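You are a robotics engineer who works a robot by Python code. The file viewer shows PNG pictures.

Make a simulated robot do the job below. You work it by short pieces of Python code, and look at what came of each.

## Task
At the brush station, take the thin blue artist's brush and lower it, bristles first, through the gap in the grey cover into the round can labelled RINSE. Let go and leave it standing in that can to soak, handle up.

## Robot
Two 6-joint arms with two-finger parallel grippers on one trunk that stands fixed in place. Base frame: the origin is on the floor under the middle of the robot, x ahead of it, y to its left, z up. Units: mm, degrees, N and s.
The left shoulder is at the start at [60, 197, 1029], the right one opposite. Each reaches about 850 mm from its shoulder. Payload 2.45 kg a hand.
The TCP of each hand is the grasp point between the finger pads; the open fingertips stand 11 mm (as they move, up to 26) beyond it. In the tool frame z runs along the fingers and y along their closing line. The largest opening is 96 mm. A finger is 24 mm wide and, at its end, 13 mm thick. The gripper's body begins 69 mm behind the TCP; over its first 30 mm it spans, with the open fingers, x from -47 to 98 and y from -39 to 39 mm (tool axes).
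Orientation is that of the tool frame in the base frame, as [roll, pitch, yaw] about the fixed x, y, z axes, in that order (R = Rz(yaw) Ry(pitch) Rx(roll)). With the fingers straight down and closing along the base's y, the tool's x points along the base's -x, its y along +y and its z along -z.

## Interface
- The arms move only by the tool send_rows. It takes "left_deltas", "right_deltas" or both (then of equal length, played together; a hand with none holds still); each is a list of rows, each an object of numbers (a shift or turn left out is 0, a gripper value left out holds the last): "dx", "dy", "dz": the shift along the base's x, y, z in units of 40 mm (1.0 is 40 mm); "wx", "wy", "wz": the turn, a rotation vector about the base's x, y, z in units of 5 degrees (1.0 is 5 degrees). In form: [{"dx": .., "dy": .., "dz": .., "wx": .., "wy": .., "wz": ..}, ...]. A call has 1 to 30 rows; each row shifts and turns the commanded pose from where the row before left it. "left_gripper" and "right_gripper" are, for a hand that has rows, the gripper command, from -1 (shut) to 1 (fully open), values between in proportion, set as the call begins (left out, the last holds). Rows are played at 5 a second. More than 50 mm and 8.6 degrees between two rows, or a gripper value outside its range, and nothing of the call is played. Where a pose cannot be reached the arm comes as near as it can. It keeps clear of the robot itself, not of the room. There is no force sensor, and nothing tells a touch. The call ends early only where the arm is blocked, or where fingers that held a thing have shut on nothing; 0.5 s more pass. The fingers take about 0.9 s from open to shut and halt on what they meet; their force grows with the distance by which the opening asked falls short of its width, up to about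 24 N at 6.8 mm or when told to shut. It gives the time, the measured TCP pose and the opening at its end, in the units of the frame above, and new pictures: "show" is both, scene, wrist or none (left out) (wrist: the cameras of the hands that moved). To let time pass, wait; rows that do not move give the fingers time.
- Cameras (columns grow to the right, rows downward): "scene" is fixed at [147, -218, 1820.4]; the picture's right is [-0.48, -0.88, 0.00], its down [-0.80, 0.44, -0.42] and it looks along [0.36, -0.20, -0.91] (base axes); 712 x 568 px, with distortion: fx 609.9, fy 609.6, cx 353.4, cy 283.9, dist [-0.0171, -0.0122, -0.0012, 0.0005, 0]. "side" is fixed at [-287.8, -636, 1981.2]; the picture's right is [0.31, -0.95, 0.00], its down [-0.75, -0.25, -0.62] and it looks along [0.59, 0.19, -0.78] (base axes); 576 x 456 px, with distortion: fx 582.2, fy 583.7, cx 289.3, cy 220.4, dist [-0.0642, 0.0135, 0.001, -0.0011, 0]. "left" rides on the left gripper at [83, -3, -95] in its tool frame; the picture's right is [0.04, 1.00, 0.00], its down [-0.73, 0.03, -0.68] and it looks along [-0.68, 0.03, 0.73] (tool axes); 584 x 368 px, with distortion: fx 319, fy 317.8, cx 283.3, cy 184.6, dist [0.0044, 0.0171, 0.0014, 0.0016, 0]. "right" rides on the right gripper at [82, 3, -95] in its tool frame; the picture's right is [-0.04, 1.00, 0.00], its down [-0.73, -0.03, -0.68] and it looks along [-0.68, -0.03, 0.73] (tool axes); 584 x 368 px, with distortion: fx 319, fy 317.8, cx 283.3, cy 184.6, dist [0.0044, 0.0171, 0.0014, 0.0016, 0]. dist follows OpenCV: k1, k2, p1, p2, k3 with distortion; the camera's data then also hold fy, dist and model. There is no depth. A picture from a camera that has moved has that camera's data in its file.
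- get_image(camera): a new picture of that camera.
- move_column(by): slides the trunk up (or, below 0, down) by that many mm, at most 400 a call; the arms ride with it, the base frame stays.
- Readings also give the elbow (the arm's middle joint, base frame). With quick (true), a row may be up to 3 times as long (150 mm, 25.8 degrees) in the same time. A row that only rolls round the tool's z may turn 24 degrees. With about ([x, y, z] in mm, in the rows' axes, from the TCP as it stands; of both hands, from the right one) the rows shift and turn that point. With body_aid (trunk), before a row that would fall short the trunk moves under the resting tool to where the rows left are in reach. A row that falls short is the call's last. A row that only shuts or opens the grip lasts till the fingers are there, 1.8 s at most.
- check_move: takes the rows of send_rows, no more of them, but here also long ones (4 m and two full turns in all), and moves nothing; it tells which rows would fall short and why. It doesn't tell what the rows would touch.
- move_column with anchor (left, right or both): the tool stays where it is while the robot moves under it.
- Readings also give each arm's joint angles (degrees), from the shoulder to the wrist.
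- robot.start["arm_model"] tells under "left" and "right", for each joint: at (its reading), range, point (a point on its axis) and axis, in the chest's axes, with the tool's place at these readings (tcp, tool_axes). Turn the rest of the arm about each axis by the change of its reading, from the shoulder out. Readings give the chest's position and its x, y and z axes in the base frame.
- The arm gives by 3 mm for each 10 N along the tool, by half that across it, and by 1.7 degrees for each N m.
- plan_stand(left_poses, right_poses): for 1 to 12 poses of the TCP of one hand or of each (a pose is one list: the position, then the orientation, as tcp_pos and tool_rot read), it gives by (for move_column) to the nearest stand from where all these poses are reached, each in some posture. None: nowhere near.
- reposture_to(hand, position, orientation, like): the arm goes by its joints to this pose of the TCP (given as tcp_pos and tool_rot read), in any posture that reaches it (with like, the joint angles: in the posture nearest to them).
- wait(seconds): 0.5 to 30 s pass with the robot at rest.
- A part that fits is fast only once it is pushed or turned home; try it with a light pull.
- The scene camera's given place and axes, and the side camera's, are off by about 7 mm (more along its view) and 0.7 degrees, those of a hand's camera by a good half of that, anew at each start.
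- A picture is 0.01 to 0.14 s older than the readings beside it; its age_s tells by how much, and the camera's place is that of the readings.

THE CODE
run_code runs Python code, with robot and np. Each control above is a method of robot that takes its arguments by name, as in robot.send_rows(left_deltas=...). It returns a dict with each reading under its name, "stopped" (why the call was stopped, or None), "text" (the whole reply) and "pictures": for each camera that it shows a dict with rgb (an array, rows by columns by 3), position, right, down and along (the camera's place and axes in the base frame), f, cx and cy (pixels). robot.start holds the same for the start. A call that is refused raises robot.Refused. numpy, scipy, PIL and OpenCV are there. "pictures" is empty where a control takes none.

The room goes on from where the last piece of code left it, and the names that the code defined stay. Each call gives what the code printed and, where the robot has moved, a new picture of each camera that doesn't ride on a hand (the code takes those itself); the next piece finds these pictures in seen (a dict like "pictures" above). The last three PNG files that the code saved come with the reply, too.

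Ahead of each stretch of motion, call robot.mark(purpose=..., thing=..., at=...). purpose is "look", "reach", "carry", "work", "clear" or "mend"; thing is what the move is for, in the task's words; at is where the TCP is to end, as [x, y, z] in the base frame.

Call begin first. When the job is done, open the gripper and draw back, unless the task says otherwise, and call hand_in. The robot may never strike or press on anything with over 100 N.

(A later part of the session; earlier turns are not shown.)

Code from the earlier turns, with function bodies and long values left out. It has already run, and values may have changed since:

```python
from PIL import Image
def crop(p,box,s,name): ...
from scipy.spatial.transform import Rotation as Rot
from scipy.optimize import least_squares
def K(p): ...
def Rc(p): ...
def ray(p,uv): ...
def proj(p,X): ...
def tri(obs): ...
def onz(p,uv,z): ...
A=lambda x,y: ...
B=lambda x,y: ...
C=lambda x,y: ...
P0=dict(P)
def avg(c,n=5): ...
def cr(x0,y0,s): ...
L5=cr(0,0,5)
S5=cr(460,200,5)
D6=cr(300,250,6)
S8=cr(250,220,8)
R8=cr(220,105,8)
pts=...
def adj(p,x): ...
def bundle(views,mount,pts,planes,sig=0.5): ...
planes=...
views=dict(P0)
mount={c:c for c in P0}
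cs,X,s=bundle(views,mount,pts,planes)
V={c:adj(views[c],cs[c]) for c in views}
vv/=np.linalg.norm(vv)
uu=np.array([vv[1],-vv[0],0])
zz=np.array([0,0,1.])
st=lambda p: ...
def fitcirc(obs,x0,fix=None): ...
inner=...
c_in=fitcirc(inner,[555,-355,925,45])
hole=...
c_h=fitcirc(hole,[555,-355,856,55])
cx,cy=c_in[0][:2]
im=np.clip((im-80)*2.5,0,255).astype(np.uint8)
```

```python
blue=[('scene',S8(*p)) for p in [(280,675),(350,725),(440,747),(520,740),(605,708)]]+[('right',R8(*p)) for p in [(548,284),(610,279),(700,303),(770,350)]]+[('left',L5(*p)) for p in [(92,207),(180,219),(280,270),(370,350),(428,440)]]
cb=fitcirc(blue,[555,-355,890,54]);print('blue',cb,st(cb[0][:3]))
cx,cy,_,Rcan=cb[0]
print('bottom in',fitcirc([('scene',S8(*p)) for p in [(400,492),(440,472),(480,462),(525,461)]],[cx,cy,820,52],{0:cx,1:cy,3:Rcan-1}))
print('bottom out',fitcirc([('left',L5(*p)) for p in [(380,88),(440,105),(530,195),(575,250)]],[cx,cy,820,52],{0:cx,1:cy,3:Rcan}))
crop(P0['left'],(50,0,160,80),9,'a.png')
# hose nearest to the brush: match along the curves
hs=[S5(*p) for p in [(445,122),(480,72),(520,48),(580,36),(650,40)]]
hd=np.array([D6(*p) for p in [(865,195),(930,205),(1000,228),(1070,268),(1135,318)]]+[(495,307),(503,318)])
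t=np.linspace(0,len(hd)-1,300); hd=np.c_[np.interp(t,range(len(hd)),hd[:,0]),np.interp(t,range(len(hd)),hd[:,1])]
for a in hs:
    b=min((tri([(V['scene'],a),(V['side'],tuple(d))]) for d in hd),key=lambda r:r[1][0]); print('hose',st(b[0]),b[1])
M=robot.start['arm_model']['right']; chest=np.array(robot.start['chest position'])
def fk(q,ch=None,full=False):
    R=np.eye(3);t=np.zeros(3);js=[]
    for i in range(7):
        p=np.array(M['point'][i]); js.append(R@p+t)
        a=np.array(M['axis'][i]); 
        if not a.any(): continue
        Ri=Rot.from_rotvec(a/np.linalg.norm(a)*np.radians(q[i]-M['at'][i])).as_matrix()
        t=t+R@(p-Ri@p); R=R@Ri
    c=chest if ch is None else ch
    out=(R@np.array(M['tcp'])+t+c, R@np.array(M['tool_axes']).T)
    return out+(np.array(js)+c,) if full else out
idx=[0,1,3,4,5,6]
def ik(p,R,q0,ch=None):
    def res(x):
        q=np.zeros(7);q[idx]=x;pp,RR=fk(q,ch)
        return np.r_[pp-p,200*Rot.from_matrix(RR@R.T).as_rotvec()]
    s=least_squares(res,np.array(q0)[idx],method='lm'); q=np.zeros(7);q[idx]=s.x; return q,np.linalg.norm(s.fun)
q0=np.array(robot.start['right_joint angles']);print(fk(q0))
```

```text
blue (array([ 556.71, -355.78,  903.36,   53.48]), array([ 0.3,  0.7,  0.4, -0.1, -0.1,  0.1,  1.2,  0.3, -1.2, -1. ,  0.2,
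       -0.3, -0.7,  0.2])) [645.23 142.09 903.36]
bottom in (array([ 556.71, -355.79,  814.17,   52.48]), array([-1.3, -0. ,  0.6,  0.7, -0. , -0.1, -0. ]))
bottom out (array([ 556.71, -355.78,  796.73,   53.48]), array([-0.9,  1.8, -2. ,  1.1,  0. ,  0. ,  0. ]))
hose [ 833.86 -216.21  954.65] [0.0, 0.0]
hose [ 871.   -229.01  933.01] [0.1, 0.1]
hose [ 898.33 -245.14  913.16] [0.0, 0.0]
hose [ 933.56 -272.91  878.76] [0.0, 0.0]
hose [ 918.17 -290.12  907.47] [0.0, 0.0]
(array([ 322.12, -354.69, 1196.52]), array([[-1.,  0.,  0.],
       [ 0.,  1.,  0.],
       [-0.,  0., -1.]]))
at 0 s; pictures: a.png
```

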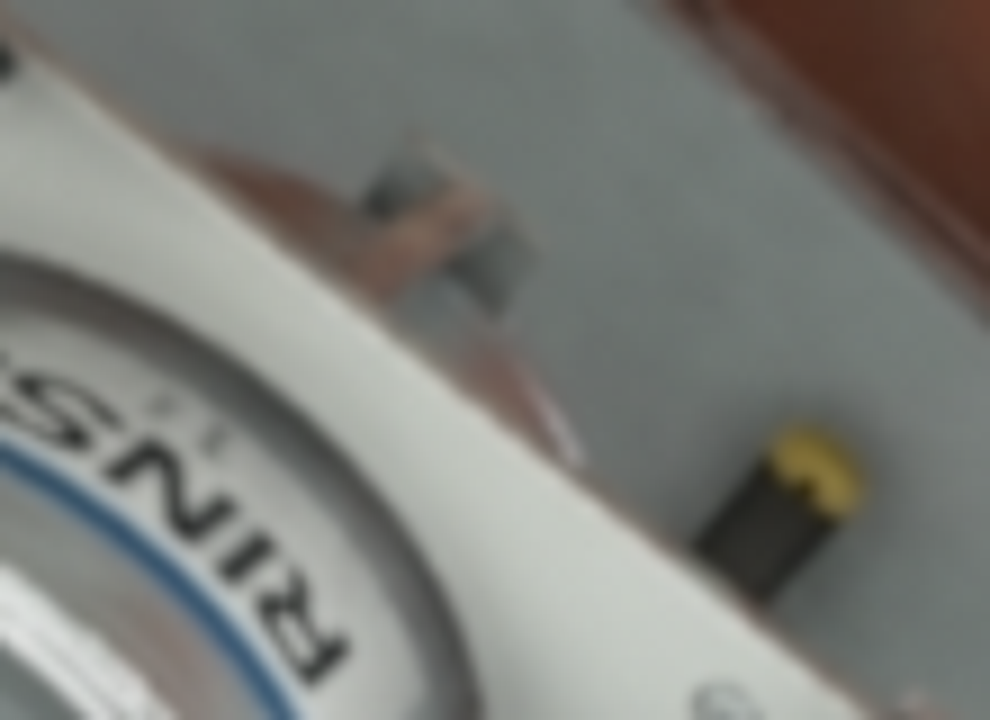

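```python
def Rtool(az,lean):
    # az: direction bristles->handle at the grasp ; lean>0: fingers point back toward the bristles
    h=np.array([np.cos(np.radians(az)),np.sin(np.radians(az)),0]); a=np.radians(lean)
    z=-zz*np.cos(a)-h*np.sin(a); x=-h*np.cos(a)+zz*np.sin(a); return np.c_[x,np.cross(z,x),z]
def slerp(Ra,Rb,t): return Rot.from_rotvec(t*Rot.from_matrix(Rb@Ra.T).as_rotvec()).as_matrix()@Ra
np.set_printoptions(precision=1,suppress=True)
bd=X['handle_tip']-X['bristle_tip']; Lb=np.linalg.norm(bd); bd/=Lb; baz=np.degrees(np.arctan2(bd[1],bd[0])); print(Lb,baz)
G=X['bristle_tip']+bd*170
for a in [0,20,30]:
  Rg=Rtool(baz,a); pg=G-Rg[:,2]*22
  qg,e=ik(pg,Rg,q0); print('grasp',a,qg,e)
  for az in [-45,0,45]:
    Rf=Rot.from_rotvec(np.radians(13)*vv).as_matrix()@Rtool(az,a-90)
    pf=np.array([585,-385,980])-Rf[:,2]*22
    q=qg;out=[]
    for t in np.linspace(0,1,13):
        q,e=ik((1-t)*(pg+[0,0,130])+t*(pf+[0,0,160]),slerp(Rg,Rf,t),q); out.append(q)
    qf,e=ik(pf,Rf,q)
    print('  az',az,'min|q6|',np.abs(np.array(out)[:,5]).min().round(),'above',q,'final',qf,round(e,1))
```

```text
222.60905547165532 -42.9700500391613
grasp 0 [ 56.3  55.9   0.   13.1 -11.   93.6 -15.7] 1.6297739715074586
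  az -45 min|q6| 79.0 above [ -6.1 105.2   0.  -89.  -54.   78.8  -1. ] final [  2.7 130.9   0.  -97.4 -49.6  65.2  10.8] 0.0
  az 0 min|q6| 19.0 above [  24.2    3.3    0.   120.1  135.8   31.6 -154.9] final [  32.7   24.7    0.   127.1  143.8   57.3 -174.6] 0.0
  az 45 min|q6| 98.0 above [ 40.4  89.2   0.  -55.6  76.9  98.2 -35.2] final [ 45.2 107.9   0.  -58.6  78.2  97.9 -51.3] 0.0
grasp 20 [ 54.2  57.4   0.   13.1 -17.  100.9 -14.7] 55.209896806687674
  az -45 min|q6| 99.0 above [ -6.4  90.9   0.  -73.9 -54.5  98.5  -0.4] final [  1.8 116.    0.  -89.5 -46.4  90.1   5.1] 0.0
  az 0 min|q6| 107.0 above [ 19.9  84.6   0.  -78.3  12.5 112.4 -14. ] final [ 28.3 110.2   0.  -92.5  19.3 101.8 -19. ] 0.0
  az 45 min|q6| 79.0 above [ 36.1  26.2   0.   67.1  55.9  78.8 -88.1] final [  41.2   36.8    0.    79.3   60.6   71.  -110.8] 0.0
grasp 30 [ 53.3  58.3   0.   13.1 -20.  104.7 -15. ] 81.40427392717338
  az -45 min|q6| 106.0 above [ -5.3  83.9   0.  -63.9 -52.8 106.4   2. ] final [  2.6 108.8   0.  -82.6 -44.9 100.    4.7] 0.0
  az 0 min|q6| 30.0 above [ 17.6   5.3   0.   94.2  13.1  29.6 -30.4] final [  25.7   15.8    0.   111.6   81.2   12.8 -105.1] 0.0
  az 45 min|q6| 83.0 above [ 32.9  28.3   0.   57.   44.5  82.7 -78.1] final [  38.2   35.5    0.    74.8   49.3   69.3 -100.6] 0.0
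at 0 s; pictures: none, as the robot has not moved
```

```python
lo=np.array([M['range'][i][0] for i in idx],float); hi=np.array([M['range'][i][1] for i in idx],float); lo[2]=13.2
def ik(p,R,q0,ch=None):
    def res(x):
        q=np.zeros(7);q[idx]=x;pp,RR=fk(q,ch)
        return np.r_[pp-p,200*Rot.from_matrix(RR@R.T).as_rotvec()]
    s=least_squares(res,np.clip(np.array(q0)[idx],lo+3,hi-3),bounds=(lo,hi)); q=np.zeros(7);q[idx]=s.x; return q,round(np.linalg.norm(s.fun),1)
print('post',st(tri([(V['scene'],A(360,636)),(V['side'],B(157,437)),(V['right'],R8(757,58))])[0]))
for s_ in [155,160,165]:
  for a in [0,-3]:
    Rg=Rtool(baz,a); G=X['bristle_tip']+bd*s_; pg=G-Rg[:,2]*23
    print(s_,a,pg,*ik(pg,Rg,q0),*ik(pg,Rg,q0,chest-[0,0,100]))
Rg=Rtool(baz,0); G=X['bristle_tip']+bd*160; pg=G-Rg[:,2]*23
q=ik(pg,Rg,q0)[0]
Rf=Rtool(-45,-75); pf=691*uu+142*vv+965*zz-Rf[:,2]*23
pa=pg+[0,0,110]-20*uu; Ra=Rtool(baz,-12); pb=pf-Rf[:,0]*150
for t in np.linspace(0,1,11):
    q,e=ik((1-t)*pa+t*pb,slerp(Ra,Rf,t),q); print(q,e)
for t in np.linspace(0,1,4):
    q,e=ik((1-t)*pb+t*pf,Rf,q); print(q,e,fk(q,full=True)[2][[3,5]].ravel())
```

```text
post [551.5  93.9 905.8]
155 0 [ 355.6 -720.4  928.1] [ 56.7  45.4   0.   35.1 -11.   82.6 -13.9] 0.0 [ 54.5  46.6   0.   13.2 -11.9 101.1 -16. ] 10.9
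155 -3 [ 354.7 -719.6  928.1] [ 57.   40.7   0.   44.7 -10.3  74.8 -13.5] 0.0 [ 54.9  46.4   0.   13.2 -10.9 100.1 -16.2] 2.9
160 0 [ 359.3 -723.8  928. ] [ 56.5  47.9   0.   30.  -11.   85.3 -14.3] 0.0 [ 54.3  46.7   0.   13.2 -12.  100.4 -15.8] 13.9
160 -3 [ 358.4 -723.   928. ] [ 56.9  42.4   0.   41.4 -10.3  76.5 -13.7] 0.0 [ 54.7  46.5   0.   13.2 -10.9  99.3 -16. ] 5.9
165 0 [ 362.9 -727.2  927.9] [ 56.4  51.5   0.   22.5 -11.   89.2 -14.9] 0.0 [ 54.2  46.8   0.   13.2 -12.   99.7 -15.7] 17.0
165 -3 [ 362.  -726.4  927.8] [ 56.8  44.2   0.   37.6 -10.3  78.4 -13.9] 0.0 [ 54.6  46.6   0.   13.2 -11.   98.6 -15.9] 8.9
[ 56.1  26.    0.   52.7  -8.2  72.9 -14.3] 0.0
[51.7 18.1  0.  68.2 -9.9 59.9 -8.6] 0.0
[ 46.6  12.5   0.   79.7 -13.9  48.9  -1.1] 0.0
[ 41.    8.4   0.   88.9 -21.5  39.3   9.6] 0.0
[ 34.9   5.8   0.   96.4 -34.7  31.8  25.8] 0.0
[ 28.4   4.7   0.  102.4 -54.8  27.8  48.8] 0.0
[ 21.8   5.    0.  106.8 -77.5  28.7  74.1] 0.0
[ 15.5   6.9   0.  109.8 -95.6  33.8  94.7] 0.0
[   9.6   10.     0.   111.3 -107.4   41.2  108.6] 0.0
[   4.4   14.3    0.   111.1 -114.9   49.5  117.6] 0.0
[  -0.2   19.6    0.   109.4 -119.9   57.6  123.5] 0.0
[  -0.2   19.6    0.   109.4 -119.9   57.6  123.5] 0.0 [ 205.2 -301.2 1315.3  449.4 -248.6 1173.3]
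[   1.    23.3    0.   115.2 -125.7   62.1  133.4] 0.0 [ 224.6 -300.9 1304.7  440.2 -239.5 1125. ]
[   2.3   28.3    0.   119.6 -130.4   67.3  142.1] 0.0 [ 249.7 -299.9 1288.4  431.1 -230.3 1076.7]
[   3.6   34.6    0.   122.5 -134.2   73.1  149.8] 0.0 [ 278.6 -298.  1265.3  422.  -221.2 1028.4]
at 0 s; pictures: none, as the robot has not moved
```

```python
last=robot.start
def pose(r=None):
    r=r or last; return np.array(r['right_tcp_pos'],float),Rot.from_euler('xyz',r['right_tool_rot'],degrees=True).as_matrix()
def mkrows(ps):
    rows=[]
    for (p0,R0),(p1,R1) in zip(ps[:-1],ps[1:]):
        d=(p1-p0)/40; w=np.degrees(Rot.from_matrix(R1@R0.T).as_rotvec())/5
        rows.append(dict(zip(['dx','dy','dz','wx','wy','wz'],map(float,np.r_[d,w]))))
    return rows
def ease(n): 
    t=np.linspace(0,1,n+1); return t*t*(3-2*t)
def bez(c,t):
    c=[np.array(x,float) for x in c]
    while len(c)>1: c=[(1-t)*a+t*b for a,b in zip(c[:-1],c[1:])]
    return c[0]
G=X['bristle_tip']+bd*165
Rpre=Rtool(baz,-10); ppre=G+[0,0,60]-Rpre[:,2]*25
p,R=pose()
path=[(bez([p,[340,-560,1170],ppre+[-4,8,90],ppre],t),slerp(R,Rpre,min(1,t*1.15))) for t in ease(19)]
rows=mkrows(path); print(max(np.linalg.norm([r['dx'],r['dy'],r['dz']])*40 for r in rows))
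chk=robot.check_move(right_deltas=rows); print(chk['text'])
```

```text
38.895351085140426
every row is in reach
at 0 s; pictures: scene, side
```

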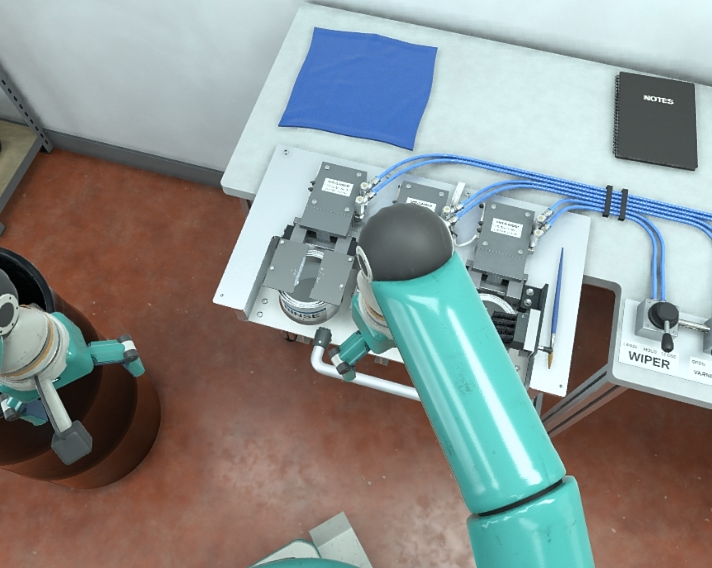

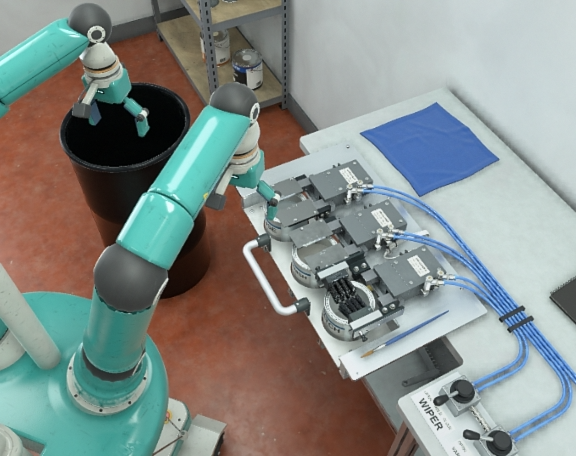

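```python
robot.mark(purpose='reach',thing="thin blue artist's brush",at=[float(x) for x in G+[0,0,24]])
last=robot.send_rows(right_deltas=rows,right_gripper=-0.42)
print(last['text'],ppre)
P1={c:avg(c,3) for c in ['right','scene','side']}; r1=last
crop(P1['right'],(0,0,584,368),2.5,'a.png')
crop(P1['side'],(300,220,490,395),6,'b.png')
```

```text
t: 4.8
left_tcp_pos: [436.7, -48.0, 1203.9]
left_tool_rot: [180.0, 0.0, -180.0]
left_grip_width: 96.0
left_joint angles: [-44.2, 40.1, 0.0, 45.7, -14.9, 107.8, 41.4]
left_elbow: [234.0, 114.0, 1305.6]
right_tcp_pos: [357.6, -723.5, 990.0]
right_tool_rot: [179.8, 10.0, 136.9]
right_grip_width: 28.0
right_joint angles: [56.7, 33.3, 0.0, 47.2, -8.3, 72.9, -14.2]
right_elbow: [174.6, -454.8, 1215.1]
right joints allow a turn about the tool's z of: [180.0, -150.0]
trunk travel left (down, up): [-504.0, 86.0]
chest position: [0.2, -0.4, 1028.4]
chest axes: [[1.0, 0.0, -0.0005], [0.0, 1.0, 0.0001], [0.0005, -0.0001, 1.0]] [ 359.7 -724.3  989.5]
at 5 s; pictures: scene, side, a.png, b.png
```

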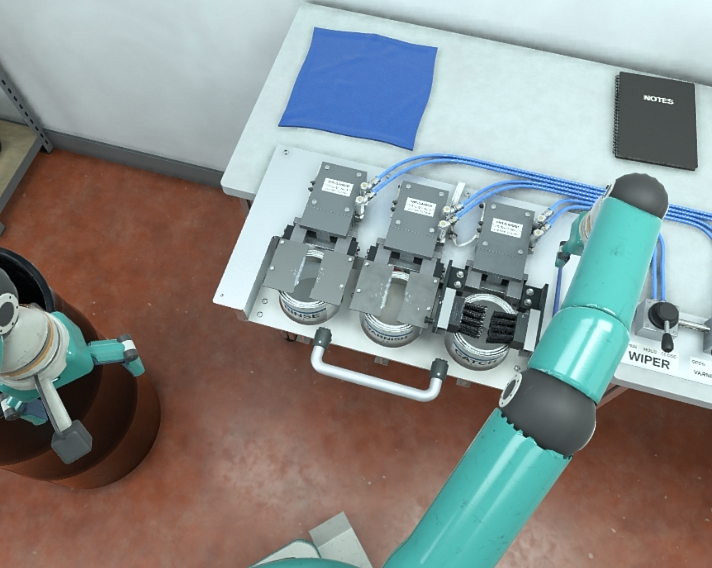

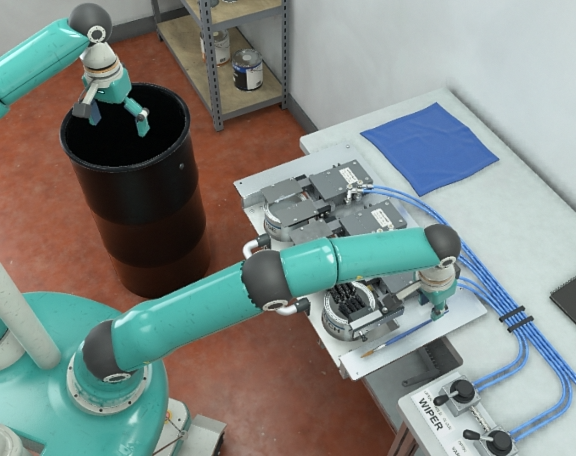

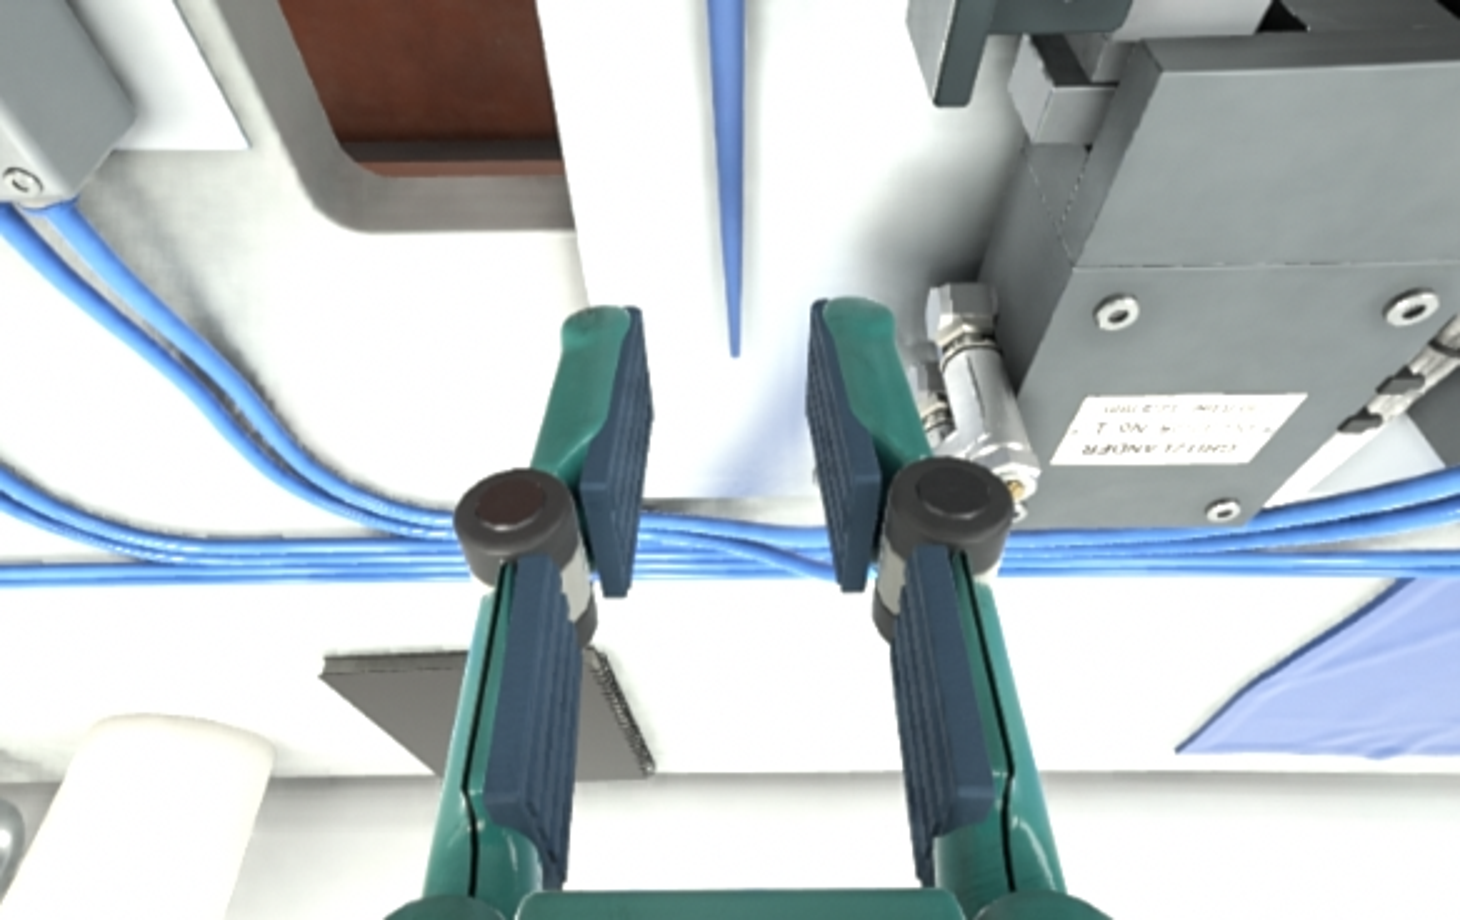

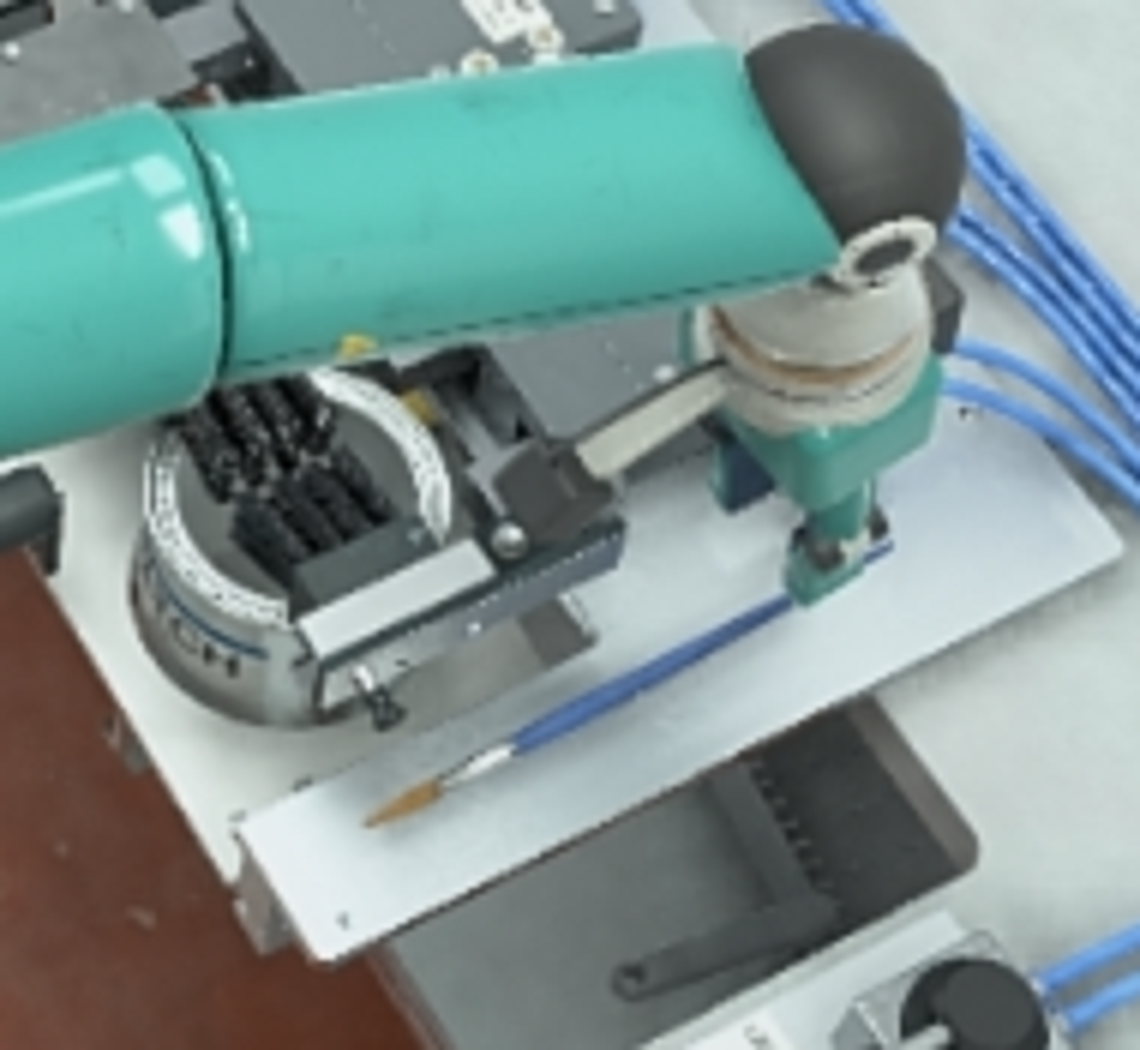

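```python
E=cr(0,0,2.5)
views['r1']=P1['right']; mount['r1']='right'
pts['handle_tip']['r1']=E(735,355); pts['g3_nr']['r1']=E(1118,313); pts['g3_nl']['r1']=E(1413,308); pts['g3_fr']['r1']=E(1223,511); pts['cloth1']['r1']=E(1175,751)
cs,X,s=bundle(views,mount,pts,planes)
np.set_printoptions(precision=2,suppress=True)
print(cs,s.cost)
for k in ['handle_tip','bristle_tip','ferrule','hole_nr','g3_nr','g3_nl','g3_fr','cloth1','gapLn','gapRn','gapLf','gapRf']: print(k,X[k],st(X[k]),{v:float(np.round(np.linalg.norm(proj(adj(views[v],cs[mount[v]]),X[k])[0]-uv),1)) for v,uv in pts[k].items()})
def tooly(pic,r,uv,y,x):
    p,R=pose(r); o,d=ray(adj(pic,x),uv); o=R.T@(o-p); d=R.T@d; return o+d*(y-o[1])/d[1]
for x in [np.zeros(6),cs['right']]:
    for uv,y in [(C(329,294),-48),(C(364,381),-48),(C(839,277),48),(C(813,371),48)]: print(tooly(P0['right'],robot.start,uv,y,x))
    for uv,y in [(E(640,308),-14),(E(654,412),-14),(E(811,302),14),(E(806,410),14)]: print(tooly(P1['right'],r1,uv,y,x))
    print()
for pic,r in [(P0['right'],robot.start),(P1['right'],r1)]:
    p,R=pose(r); print(R.T@(pic['position']-p),R.T@pic['along'])
crop(P1['right'],(200,100,380,250),6,'a.png')
```

```text
{'left': array([-0.07,  1.84,  0.25,  0.04, -0.17,  0.44]), 'right': array([-2.17, -1.54, -1.41,  0.05,  0.06,  0.1 ]), 'scene': array([-1.14, -1.27, -2.42, -0.21,  0.1 , -0.2 ]), 'side': array([ 1.65, -0.39, 15.68, -0.37, -0.2 ,  0.01])} 480.0052937788335
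handle_tip [ 406.93 -764.    907.02] [ 827.98 -252.47  907.02] {'scene': 0.2, 'side': 0.2, 'r1': 0.1}
bristle_tip [ 244.61 -613.66  911.03] [ 606.89 -260.94  911.03] {'scene': 0.1, 'side': 0.1}
ferrule [ 288.55 -654.24  910.35] [ 666.66 -258.57  910.35] {'scene': 0.0, 'side': 0.0}
hole_nr [ 213.85 -615.09  905.11] [ 586.16 -283.7   905.11] {'scene': 0.0, 'side': 0.0}
g3_nr [ 422.17 -673.72  949.4 ] [ 774.92 -177.85  949.4 ] {'scene': 0.2, 'side': 0.1, 'right': 0.3, 'r1': 0.1}
g3_nl [ 462.82 -633.15  949.18] [ 774.97 -120.42  949.18] {'scene': 0.1, 'side': 0.1, 'right': 0.2, 'r1': 0.2}
g3_fr [ 473.26 -722.84  949.87] [ 845.77 -176.46  949.87] {'scene': 1.1, 'right': 1.1, 'r1': 81.8}
cloth1 [ 586.93 -737.02  985.79] [ 936.17 -106.11  985.79] {'scene': 86.2, 'side': 43.2, 'r1': 1.0}
gapLn [ 540.96 -319.38  937.38] [608.35 156.69 937.38] {'scene': 0.8, 'right': 0.3, 'left': 0.1}
gapRn [ 521.03 -339.41  937.22] [608.42 128.44 937.22] {'scene': 0.2, 'right': 0.3, 'left': 0.3}
gapLf [ 604.32 -382.66  937.52] [697.9  156.75 937.52] {'scene': 0.5, 'right': 0.3, 'left': 0.5}
gapRf [ 584.38 -401.59  937.4 ] [697.18 129.26 937.4 ] {'scene': 0.8, 'right': 0.7}
[ 11.7  -48.     8.14]
[-13.4  -48.     9.67]
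[15.09 48.    2.83]
[-7.5  48.    2.07]
[ -7.6  -14.    50.39]
[-39.09 -14.    54.06]
[ 33.92  14.   -17.28]
[ 18.68  14.   -17.93]

[ 17.   -48.     3.41]
[ -6.99 -48.     4.87]
[13.91 48.    7.56]
[-9.75 48.    6.71]
[  5.59 -14.    32.17]
[-22.05 -14.    35.43]
[24.51 14.    1.44]
[ 5.72 14.    0.53]

[ 83.2    1.65 -93.7 ] [-0.68 -0.03  0.74]
[ 82.23   4.56 -95.92] [-0.68 -0.03  0.73]
at 5 s; pictures: a.png
```

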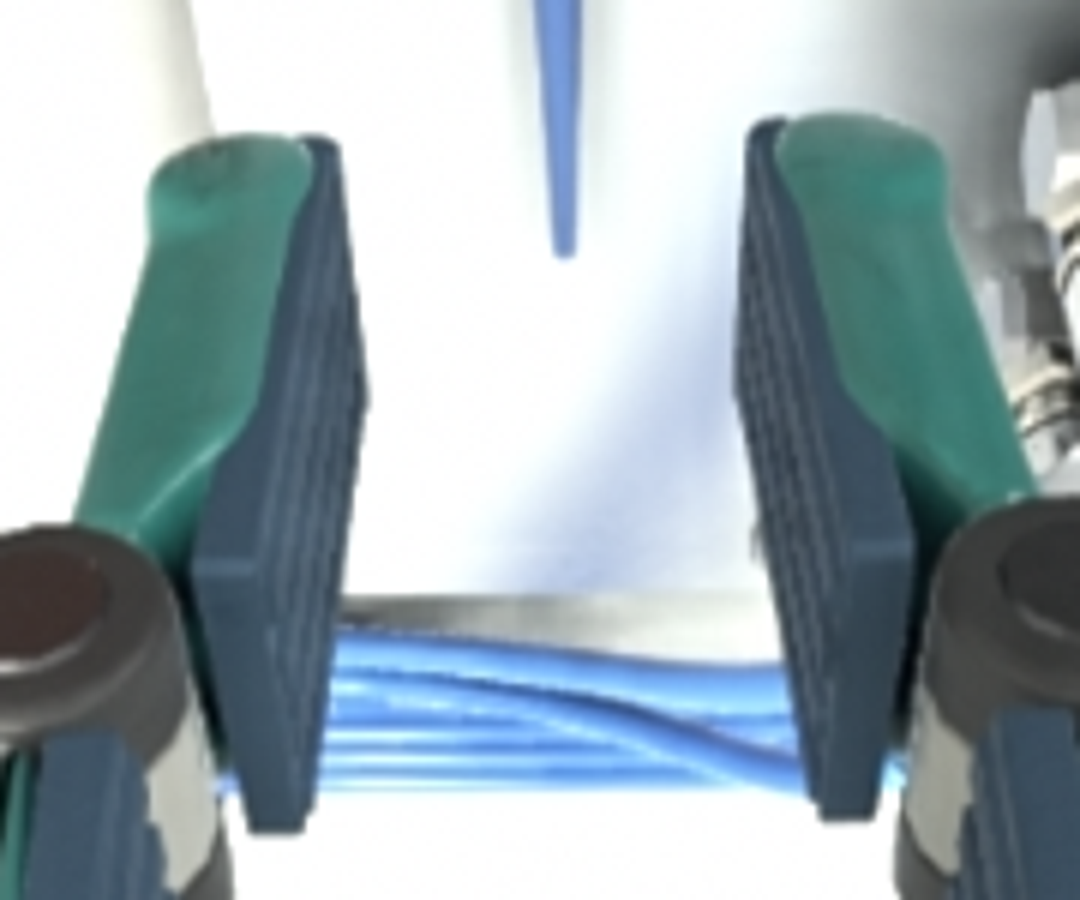

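```python
del pts['g3_fr']['r1'], pts['cloth1']['r1']
pts['g3_fl']['r1']=E(1223,511); pts['cloth3']=dict(scene=(437.5,47),side=(499,158.5),r1=E(1175,751))
def remount(pic,r):
    p,R=pose(r); q=dict(pic); q['position']=.5*(np.array(pic['position'])+p+R@np.array([82,3,-95.])); return q
views['right']=remount(P0['right'],robot.start); views['r1']=remount(P1['right'],r1)
p,R=pose(r1); TC=dict(P1['right']); TC['position']=np.array([82,3,-95.])
Ra=Rot.from_matrix([Rc(P1['right'])@R, Rc(P0['right'])@pose(robot.start)[1]]).mean().as_matrix(); TC['right'],TC['down'],TC['along']=Ra
def fingres(x):
    t=adj(TC,x); r=[]
    for (a,b),xx,w,z in [((C(329,294),C(839,277)),11.5,48.5,11),((C(364,381),C(813,371)),-11.5,48.5,10.5),((E(640,308),E(811,302)),11.5,14.6,24.7),((E(654,412),E(806,410)),-11.5,14.6,24.2)]:
        r+=list(((proj(t,[[xx,-w,z],[xx,w,z]])-np.array([a,b]))/np.array([1.5,3])).ravel())
    return r
def bundle(views,mount,pts,planes,sig=0.4):
    ms=sorted(set(mount.values())); names=list(pts); hv=[v for v in views if mount[v]=='right']
    X0=np.array([tri([(views[c],uv) for c,uv in pts[k].items()])[0] for k in names]); n=len(ms)+len(hv)
    def un(x):
        cs={m:x[6*i:6*i+6] for i,m in enumerate(ms)}; ns={v:x[6*(len(ms)+i):6*(len(ms)+i)+6] for i,v in enumerate(hv)}
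        return cs,ns,dict(zip(names,x[6*n:].reshape(-1,3))),{v:adj(views[v],cs[mount[v]]+ns.get(v,0)) for v in views}
    def res(x):
        cs,ns,X,V=un(x); r=fingres(cs['right'])
        for m in ms:
            s=1 if m in('scene','side') else .55
            r+=list(cs[m]/(s*np.array([4,4,9,.45,.45,.45])))
        for v in hv: r+=list(ns[v]/np.array([.8,.8,.8,.12,.12,.12]))
        for v in views:
            ks=[k for k in names if v in pts[k]]
            if ks: r+=list(((proj(V[v],[X[k] for k in ks])-np.array([pts[k][v] for k in ks]))/sig).ravel())
        for pl in planes:
            z=np.array([X[k][2] for k in pl]); r+=list((z-z.mean())/.4)
        return np.array(r)
    s=least_squares(res,np.r_[np.zeros(6*n),X0.ravel()],loss='soft_l1',x_scale='jac')
    cs,ns,X,V=un(s.x); sd=np.sqrt(np.diag(np.linalg.inv(s.jac.T@s.jac)))[6*n:6*n+3]; print('sd',sd,ns)
    return cs,X,V,s
cs,X,V,s=bundle(views,mount,pts,planes)
print(cs,s.cost,np.round(fingres(cs['right']),1))
for k in ['handle_tip','bristle_tip','ferrule','hole_nr','g3_nr','g3_nl','g3_fl','cloth3','gapLn','gapRn','gapLf','gapRf','knob']: print(k,X[k],st(X[k]),{v:float(np.round(np.linalg.norm(proj(V[v],X[k])[0]-uv),1)) for v,uv in pts[k].items()})
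im=P1['right']['rgb'].astype(float)
for row in [2,30,60,90,120,138]:
    b=np.clip((im[row,270:315,2]-im[row,270:315,0])/60,0,1); c=(b*np.arange(270,315)).sum()/b.sum()
    Q=onz(V['r1'],(c,row),X['hole_nr'][2]+3.3); print(row,st(Q),'w',b.sum()*((Q-V['r1']['position'])@V['r1']['along'])/319)
```

```text
sd [1.66 1.71 2.24] {'right': array([ 0.02, -0.16, -0.18, -0.02,  0.05,  0.03]), 'r1': array([-0.07, -0.14, -0.02,  0.04, -0.02, -0.02])}
{'left': array([-0.24,  1.83,  3.68,  0.03, -0.29,  0.37]), 'right': array([-2.23, -3.71,  3.15,  0.11,  0.22,  0.02]), 'scene': array([-1.71, -3.23, -1.7 , -0.15,  0.08, -0.28]), 'side': array([ 1.58,  0.08, 13.73, -0.33, -0.3 , -0.05])} 35.40406114651918 [ 1.1 -0.2 -0.4 -0.4 -0.5 -0.2 -0.3 -0.9 -0.5  0.4  0.7  0.3 -0.8  0.8
  0.7  0.4]
handle_tip [ 409.06 -767.83  900.74] [ 832.19 -253.68  900.74] {'scene': 0.2, 'side': 0.1, 'r1': 0.1}
bristle_tip [ 246.02 -616.04  905.02] [ 609.57 -261.63  905.02] {'scene': 0.1, 'side': 0.1}
ferrule [ 290.19 -656.96  904.25] [ 669.74 -259.33  904.25] {'scene': 0.0, 'side': 0.0}
hole_nr [ 215.11 -617.49  898.83] [ 588.74 -284.51  898.83] {'scene': 0.1, 'side': 0.1}
g3_nr [ 424.73 -676.81  943.3 ] [ 778.91 -178.23  943.3 ] {'scene': 0.2, 'side': 0.2, 'right': 0.4, 'r1': 0.1}
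g3_nl [ 465.79 -635.95  943.12] [ 779.05 -120.3   943.12] {'scene': 0.1, 'side': 0.1, 'right': 0.1, 'r1': 0.0}
g3_fl [ 517.84 -688.08  943.03] [ 852.72 -120.36  943.03] {'scene': 0.4, 'side': 0.1, 'right': 0.4, 'r1': 0.2}
cloth3 [ 910.04 -832.28  892.04] [1232.     55.01  892.04] {'scene': 0.4, 'side': 0.4, 'r1': 0.2}
gapLn [ 544.6  -320.32  931.65] [611.59 158.6  931.65] {'scene': 0.8, 'right': 0.3, 'left': 0.1}
gapRn [ 524.54 -340.47  931.43] [611.66 130.17 931.43] {'scene': 0.2, 'right': 0.3, 'left': 0.2}
gapLf [ 608.3  -384.02  931.79] [701.67 158.6  931.79] {'scene': 0.5, 'right': 0.2, 'left': 0.4}
gapRf [ 588.21 -403.07  931.65] [700.94 130.93 931.65] {'scene': 0.8, 'right': 0.7}
knob [ 262.84 -615.08  951.79] [ 620.78 -249.06  951.79] {'scene': 0.3, 'side': 0.4}
2 [ 736.22 -256.97  902.13] w 8.072046487810558
30 [ 749.77 -256.62  902.13] w 7.423428212332621
60 [ 766.65 -256.06  902.13] w 6.863454022319296
90 [ 786.59 -255.32  902.13] w 6.588678339342533
120 [ 810.48 -253.96  902.13] w 5.627805238038291
138 [ 827.24 -251.41  902.13] w 4.919770070677212
at 5 s; pictures: none, as the robot has not moved
```

```python
bd=X['handle_tip']-X['bristle_tip']; Lb=np.linalg.norm(bd); bd/=Lb; baz=np.degrees(np.arctan2(bd[1],bd[0]))
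G=X['bristle_tip']+bd*163; Rg=Rtool(baz,-2); pg=np.array([G[0],G[1],900.3])-Rg[:,2]*26
def best(r,pic):
    p,R=pose(r); return .5*(p+np.array(pic['position'])-R@np.array([82,3,-95.])),R
p,R=best(last,P1['right']); print(p,pg,ik(pg,Rg,last['right_joint angles']))
path=[((1-t)*p+t*pg,slerp(R,Rg,t)) for t in ease(9)]
rows=mkrows(path); t=robot.check_move(right_deltas=rows)['text']; print(t)
if 'every row' in t:
    robot.mark(purpose='reach',thing="thin blue artist's brush",at=[float(x) for x in pg])
    last=robot.send_rows(right_deltas=rows); print(last['text'])
    P2={c:avg(c,3) for c in ['right','scene','side']}; r2=last
    print(best(last,P2['right'])[0])
    crop(P2['right'],(0,0,584,368),2.5,'a.png')
    crop(P2['side'],(350,270,490,385),8,'b.png')
```

```text
[ 357.99 -722.8   990.44] [ 364.63 -726.47  926.28] (array([ 56.46,  46.56,   0.  ,  33.17, -10.53,  81.53, -13.93]), np.float64(0.0))
every row is in reach
t: 7.0
left_tcp_pos: [436.7, -48.0, 1203.9]
left_tool_rot: [180.0, 0.0, -180.0]
left_grip_width: 96.0
left_joint angles: [-44.2, 40.1, 0.0, 45.7, -14.9, 107.8, 41.4]
left_elbow: [234.0, 114.0, 1305.6]
right_tcp_pos: [364.2, -727.6, 927.0]
right_tool_rot: [-179.6, 2.2, 136.9]
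right_grip_width: 28.0
right_joint angles: [56.5, 46.1, 0.0, 33.5, -10.8, 81.2, -13.7]
right_elbow: [208.1, -476.9, 1147.7]
right joints allow a turn about the tool's z of: [180.0, -150.0]
trunk travel left (down, up): [-504.0, 86.0]
chest position: [0.2, -0.4, 1028.4]
chest axes: [[1.0, 0.0, -0.0004], [0.0, 1.0, 0.0001], [0.0004, -0.0001, 1.0]]
[ 364.79 -727.53  926.72]
at 7 s; pictures: scene, side, a.png, b.png
```

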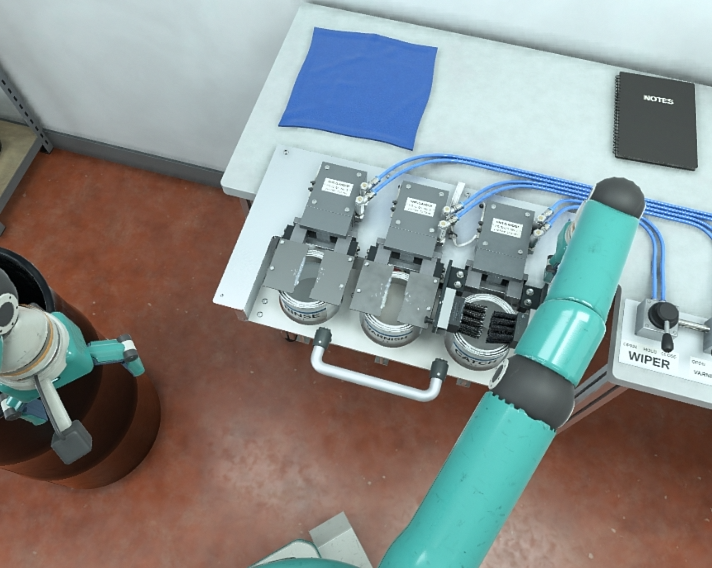

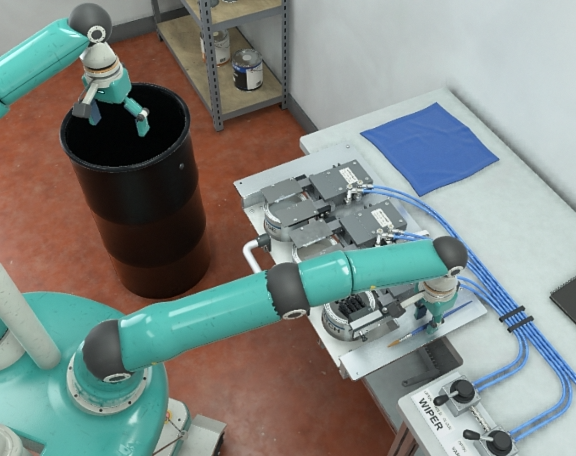

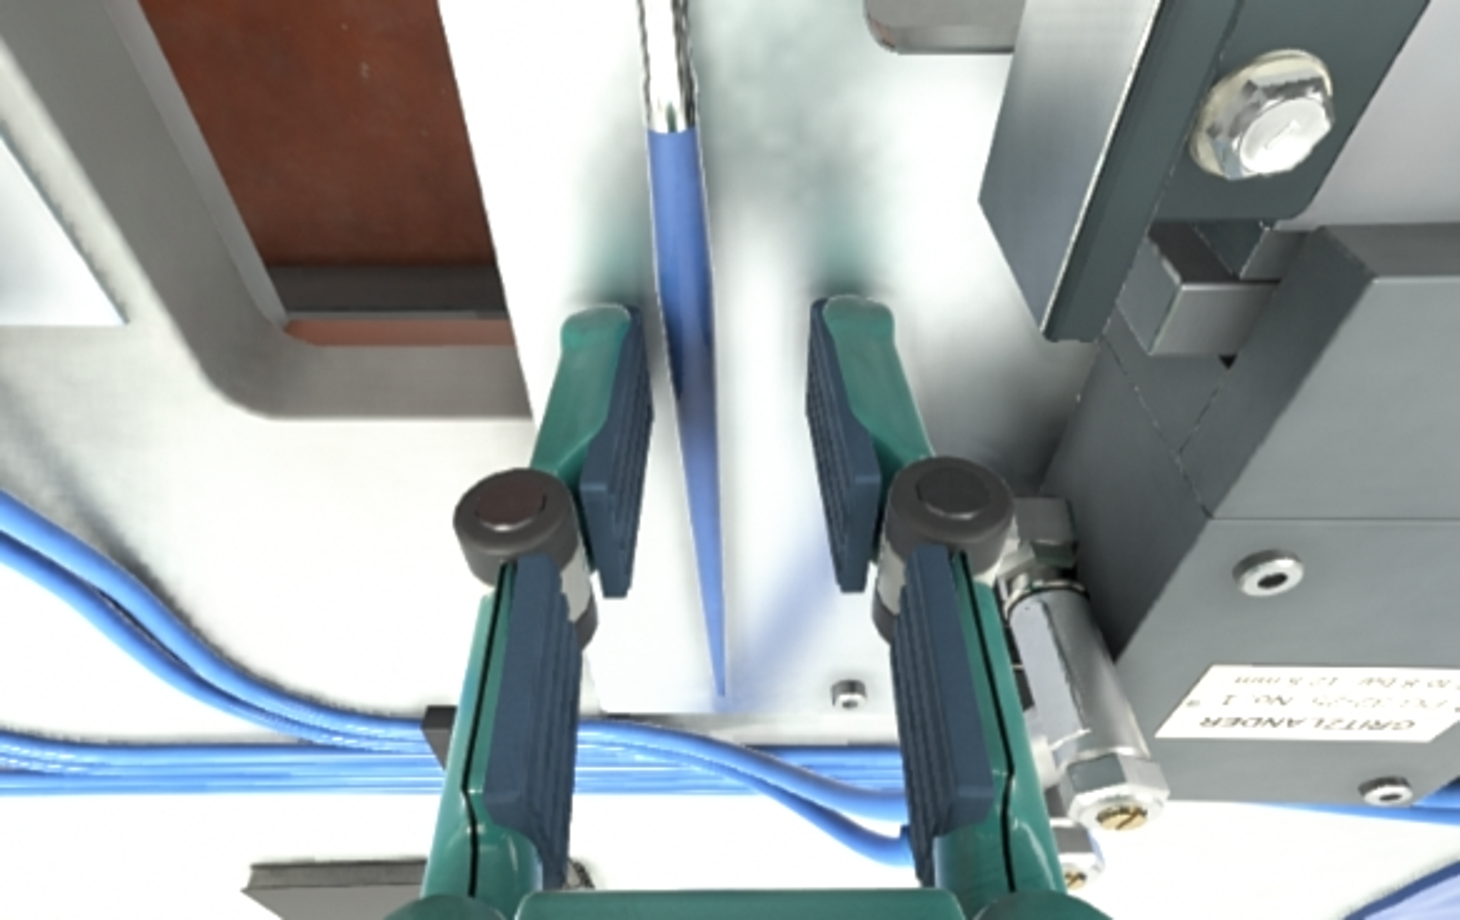

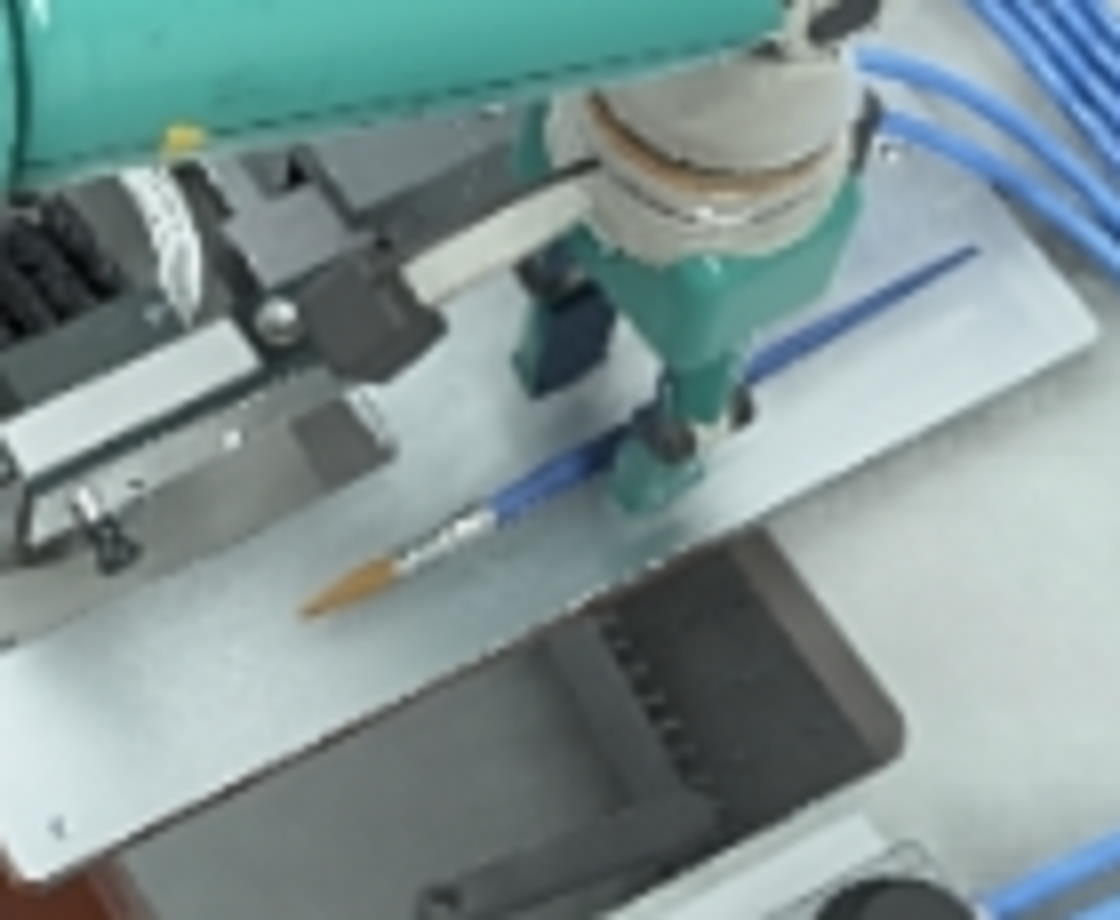

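```python
P2b={c:avg(c,3) for c in ['right','side']}
print('change',[np.abs(P2b[c]['rgb'].astype(int)-P2[c]['rgb']).max() for c in P2b])
views['r2']=remount(P2b['right'],r2); mount['r2']='right'
D8=cr(350,270,8)
pts['g3_nr']['r2']=E(1270,575); pts['g3_fl']['r2']=E(1388,793); pts['w_bolt1']['r2']=E(1283,131)
pts['tip2']=dict(r2=E(720,695),side=D8(976,248)); pts['fer2']=dict(r2=E(671,126),side=D8(493,514))
cs,X,V,s=bundle(views,mount,pts,planes)
print(cs,s.cost)
for k in ['handle_tip','bristle_tip','ferrule','tip2','fer2','hole_nr','g3_nr','g3_fl','w_bolt1','gapLn','gapRn','gapLf','gapRf','knob','fit1','fit2']: print(k,X[k],st(X[k]),{v:float(np.round(np.linalg.norm(proj(V[v],X[k])[0]-uv),1)) for v,uv in pts[k].items()})
bt2=onz(V['side'],D8(301,614),X['bristle_tip'][2]); print('bristle',st(bt2),np.linalg.norm(bt2-X['tip2']),'tcp',st(best(r2,P2['right'])[0]))
# nearest hose from the hand view and side view
for a in [E(600,728),E(680,735),E(740,757),E(800,783),E(880,802)]:
    b=min((tri([(V['r2'],a),(V['side'],tuple(d))]) for d in hd),key=lambda r:r[1][0]); print('hose',st(b[0]),b[1])
crop(P2b['right'],(0,0,584,368),2.5,'a.png')
d=np.abs(P2['scene']['rgb'].astype(int)-P1['scene']['rgb']).max(2); Image.fromarray(np.clip(d*4,0,255).astype(np.uint8)).save('b.png')
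```

```text
change [np.int64(23), np.int64(3)]
sd [1.64 1.54 2.19] {'right': array([-0.06,  0.08,  0.06, -0.03,  0.05,  0.03]), 'r1': array([-0.12,  0.17,  0.58,  0.07, -0.03, -0.04]), 'r2': array([-0.2 , -0.86, -0.99, -0.01,  0.  ,  0.04])}
{'left': array([ 0.28,  2.22,  3.74,  0.07, -0.45,  0.44]), 'right': array([-2.56, -3.92,  3.26,  0.19,  0.09,  0.12]), 'scene': array([-2.4 , -3.6 , -3.36, -0.18,  0.11, -0.2 ]), 'side': array([ 2.42, -0.48, 11.26, -0.34, -0.27,  0.02])} 45.24961388050524
handle_tip [ 410.65 -769.04  899.69] [ 834.17 -253.4   899.69] {'scene': 0.5, 'side': 0.1, 'r1': 0.2}
bristle_tip [ 247.29 -616.62  903.89] [ 610.88 -261.15  903.89] {'scene': 0.1, 'side': 0.1}
ferrule [ 291.67 -657.62  903.13] [ 671.25 -258.75  903.13] {'scene': 0.0, 'side': 0.0}
tip2 [ 449.14 -813.3   900.81] [ 892.69 -257.48  900.81] {'r2': 0.1, 'side': 0.2}
fer2 [ 328.59 -702.88  904.96] [ 729.36 -264.65  904.96] {'r2': 0.1, 'side': 0.5}
hole_nr [ 216.27 -618.12  897.7 ] [ 590.01 -284.14  897.7 ] {'scene': 0.1, 'side': 0.1}
g3_nr [ 426.66 -677.6   941.69] [ 780.83 -177.43  941.69] {'scene': 0.1, 'side': 0.4, 'right': 0.7, 'r1': 0.3, 'r2': 0.3}
g3_fl [ 520.29 -688.48  942.07] [ 854.74 -118.91  942.07] {'scene': 0.5, 'side': 0.2, 'right': 0.3, 'r1': 0.3, 'r2': 0.2}
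w_bolt1 [ 362.8  -651.96  936.22] [ 717.55 -204.45  936.22] {'scene': 1.0, 'side': 0.4, 'right': 1.1, 'r2': 0.2}
gapLn [ 546.42 -319.62  930.47] [612.38 160.39 930.47] {'scene': 0.7, 'right': 0.3, 'left': 0.1}
gapRn [ 526.35 -339.87  930.24] [612.5  131.88 930.24] {'scene': 0.2, 'right': 0.3, 'left': 0.2}
gapLf [ 610.51 -383.36  930.61] [702.77 160.63 930.61] {'scene': 0.5, 'right': 0.2, 'left': 0.3}
gapRf [ 590.41 -402.54  930.47] [702.12 132.86 930.47] {'scene': 0.8, 'right': 0.7}
knob [ 264.14 -615.63  950.81] [ 622.1  -248.53  950.81] {'scene': 0.3, 'side': 0.4}
fit1 [ 433.56 -710.89  966.04] [ 809.25 -196.09  966.04] {'scene': 0.2, 'side': 0.2}
fit2 [ 454.01 -730.58  965.43] [ 837.64 -195.54  965.43] {'scene': 0.3, 'side': 0.4}
bristle [ 671.75 -265.48  903.89] 221.10927033659914 tcp [ 772.39 -256.47  926.72]
hose [ 934.09 -296.99  890.42] [0.1, 0.1]
hose [ 922.36 -269.94  898.39] [0.0, 0.0]
hose [ 906.12 -251.87  912.75] [0.0, 0.0]
hose [ 886.16 -237.27  928.61] [0.1, 0.1]
hose [ 860.34 -223.15  943.45] [0.0, 0.0]
at 7 s; pictures: a.png, b.png
```

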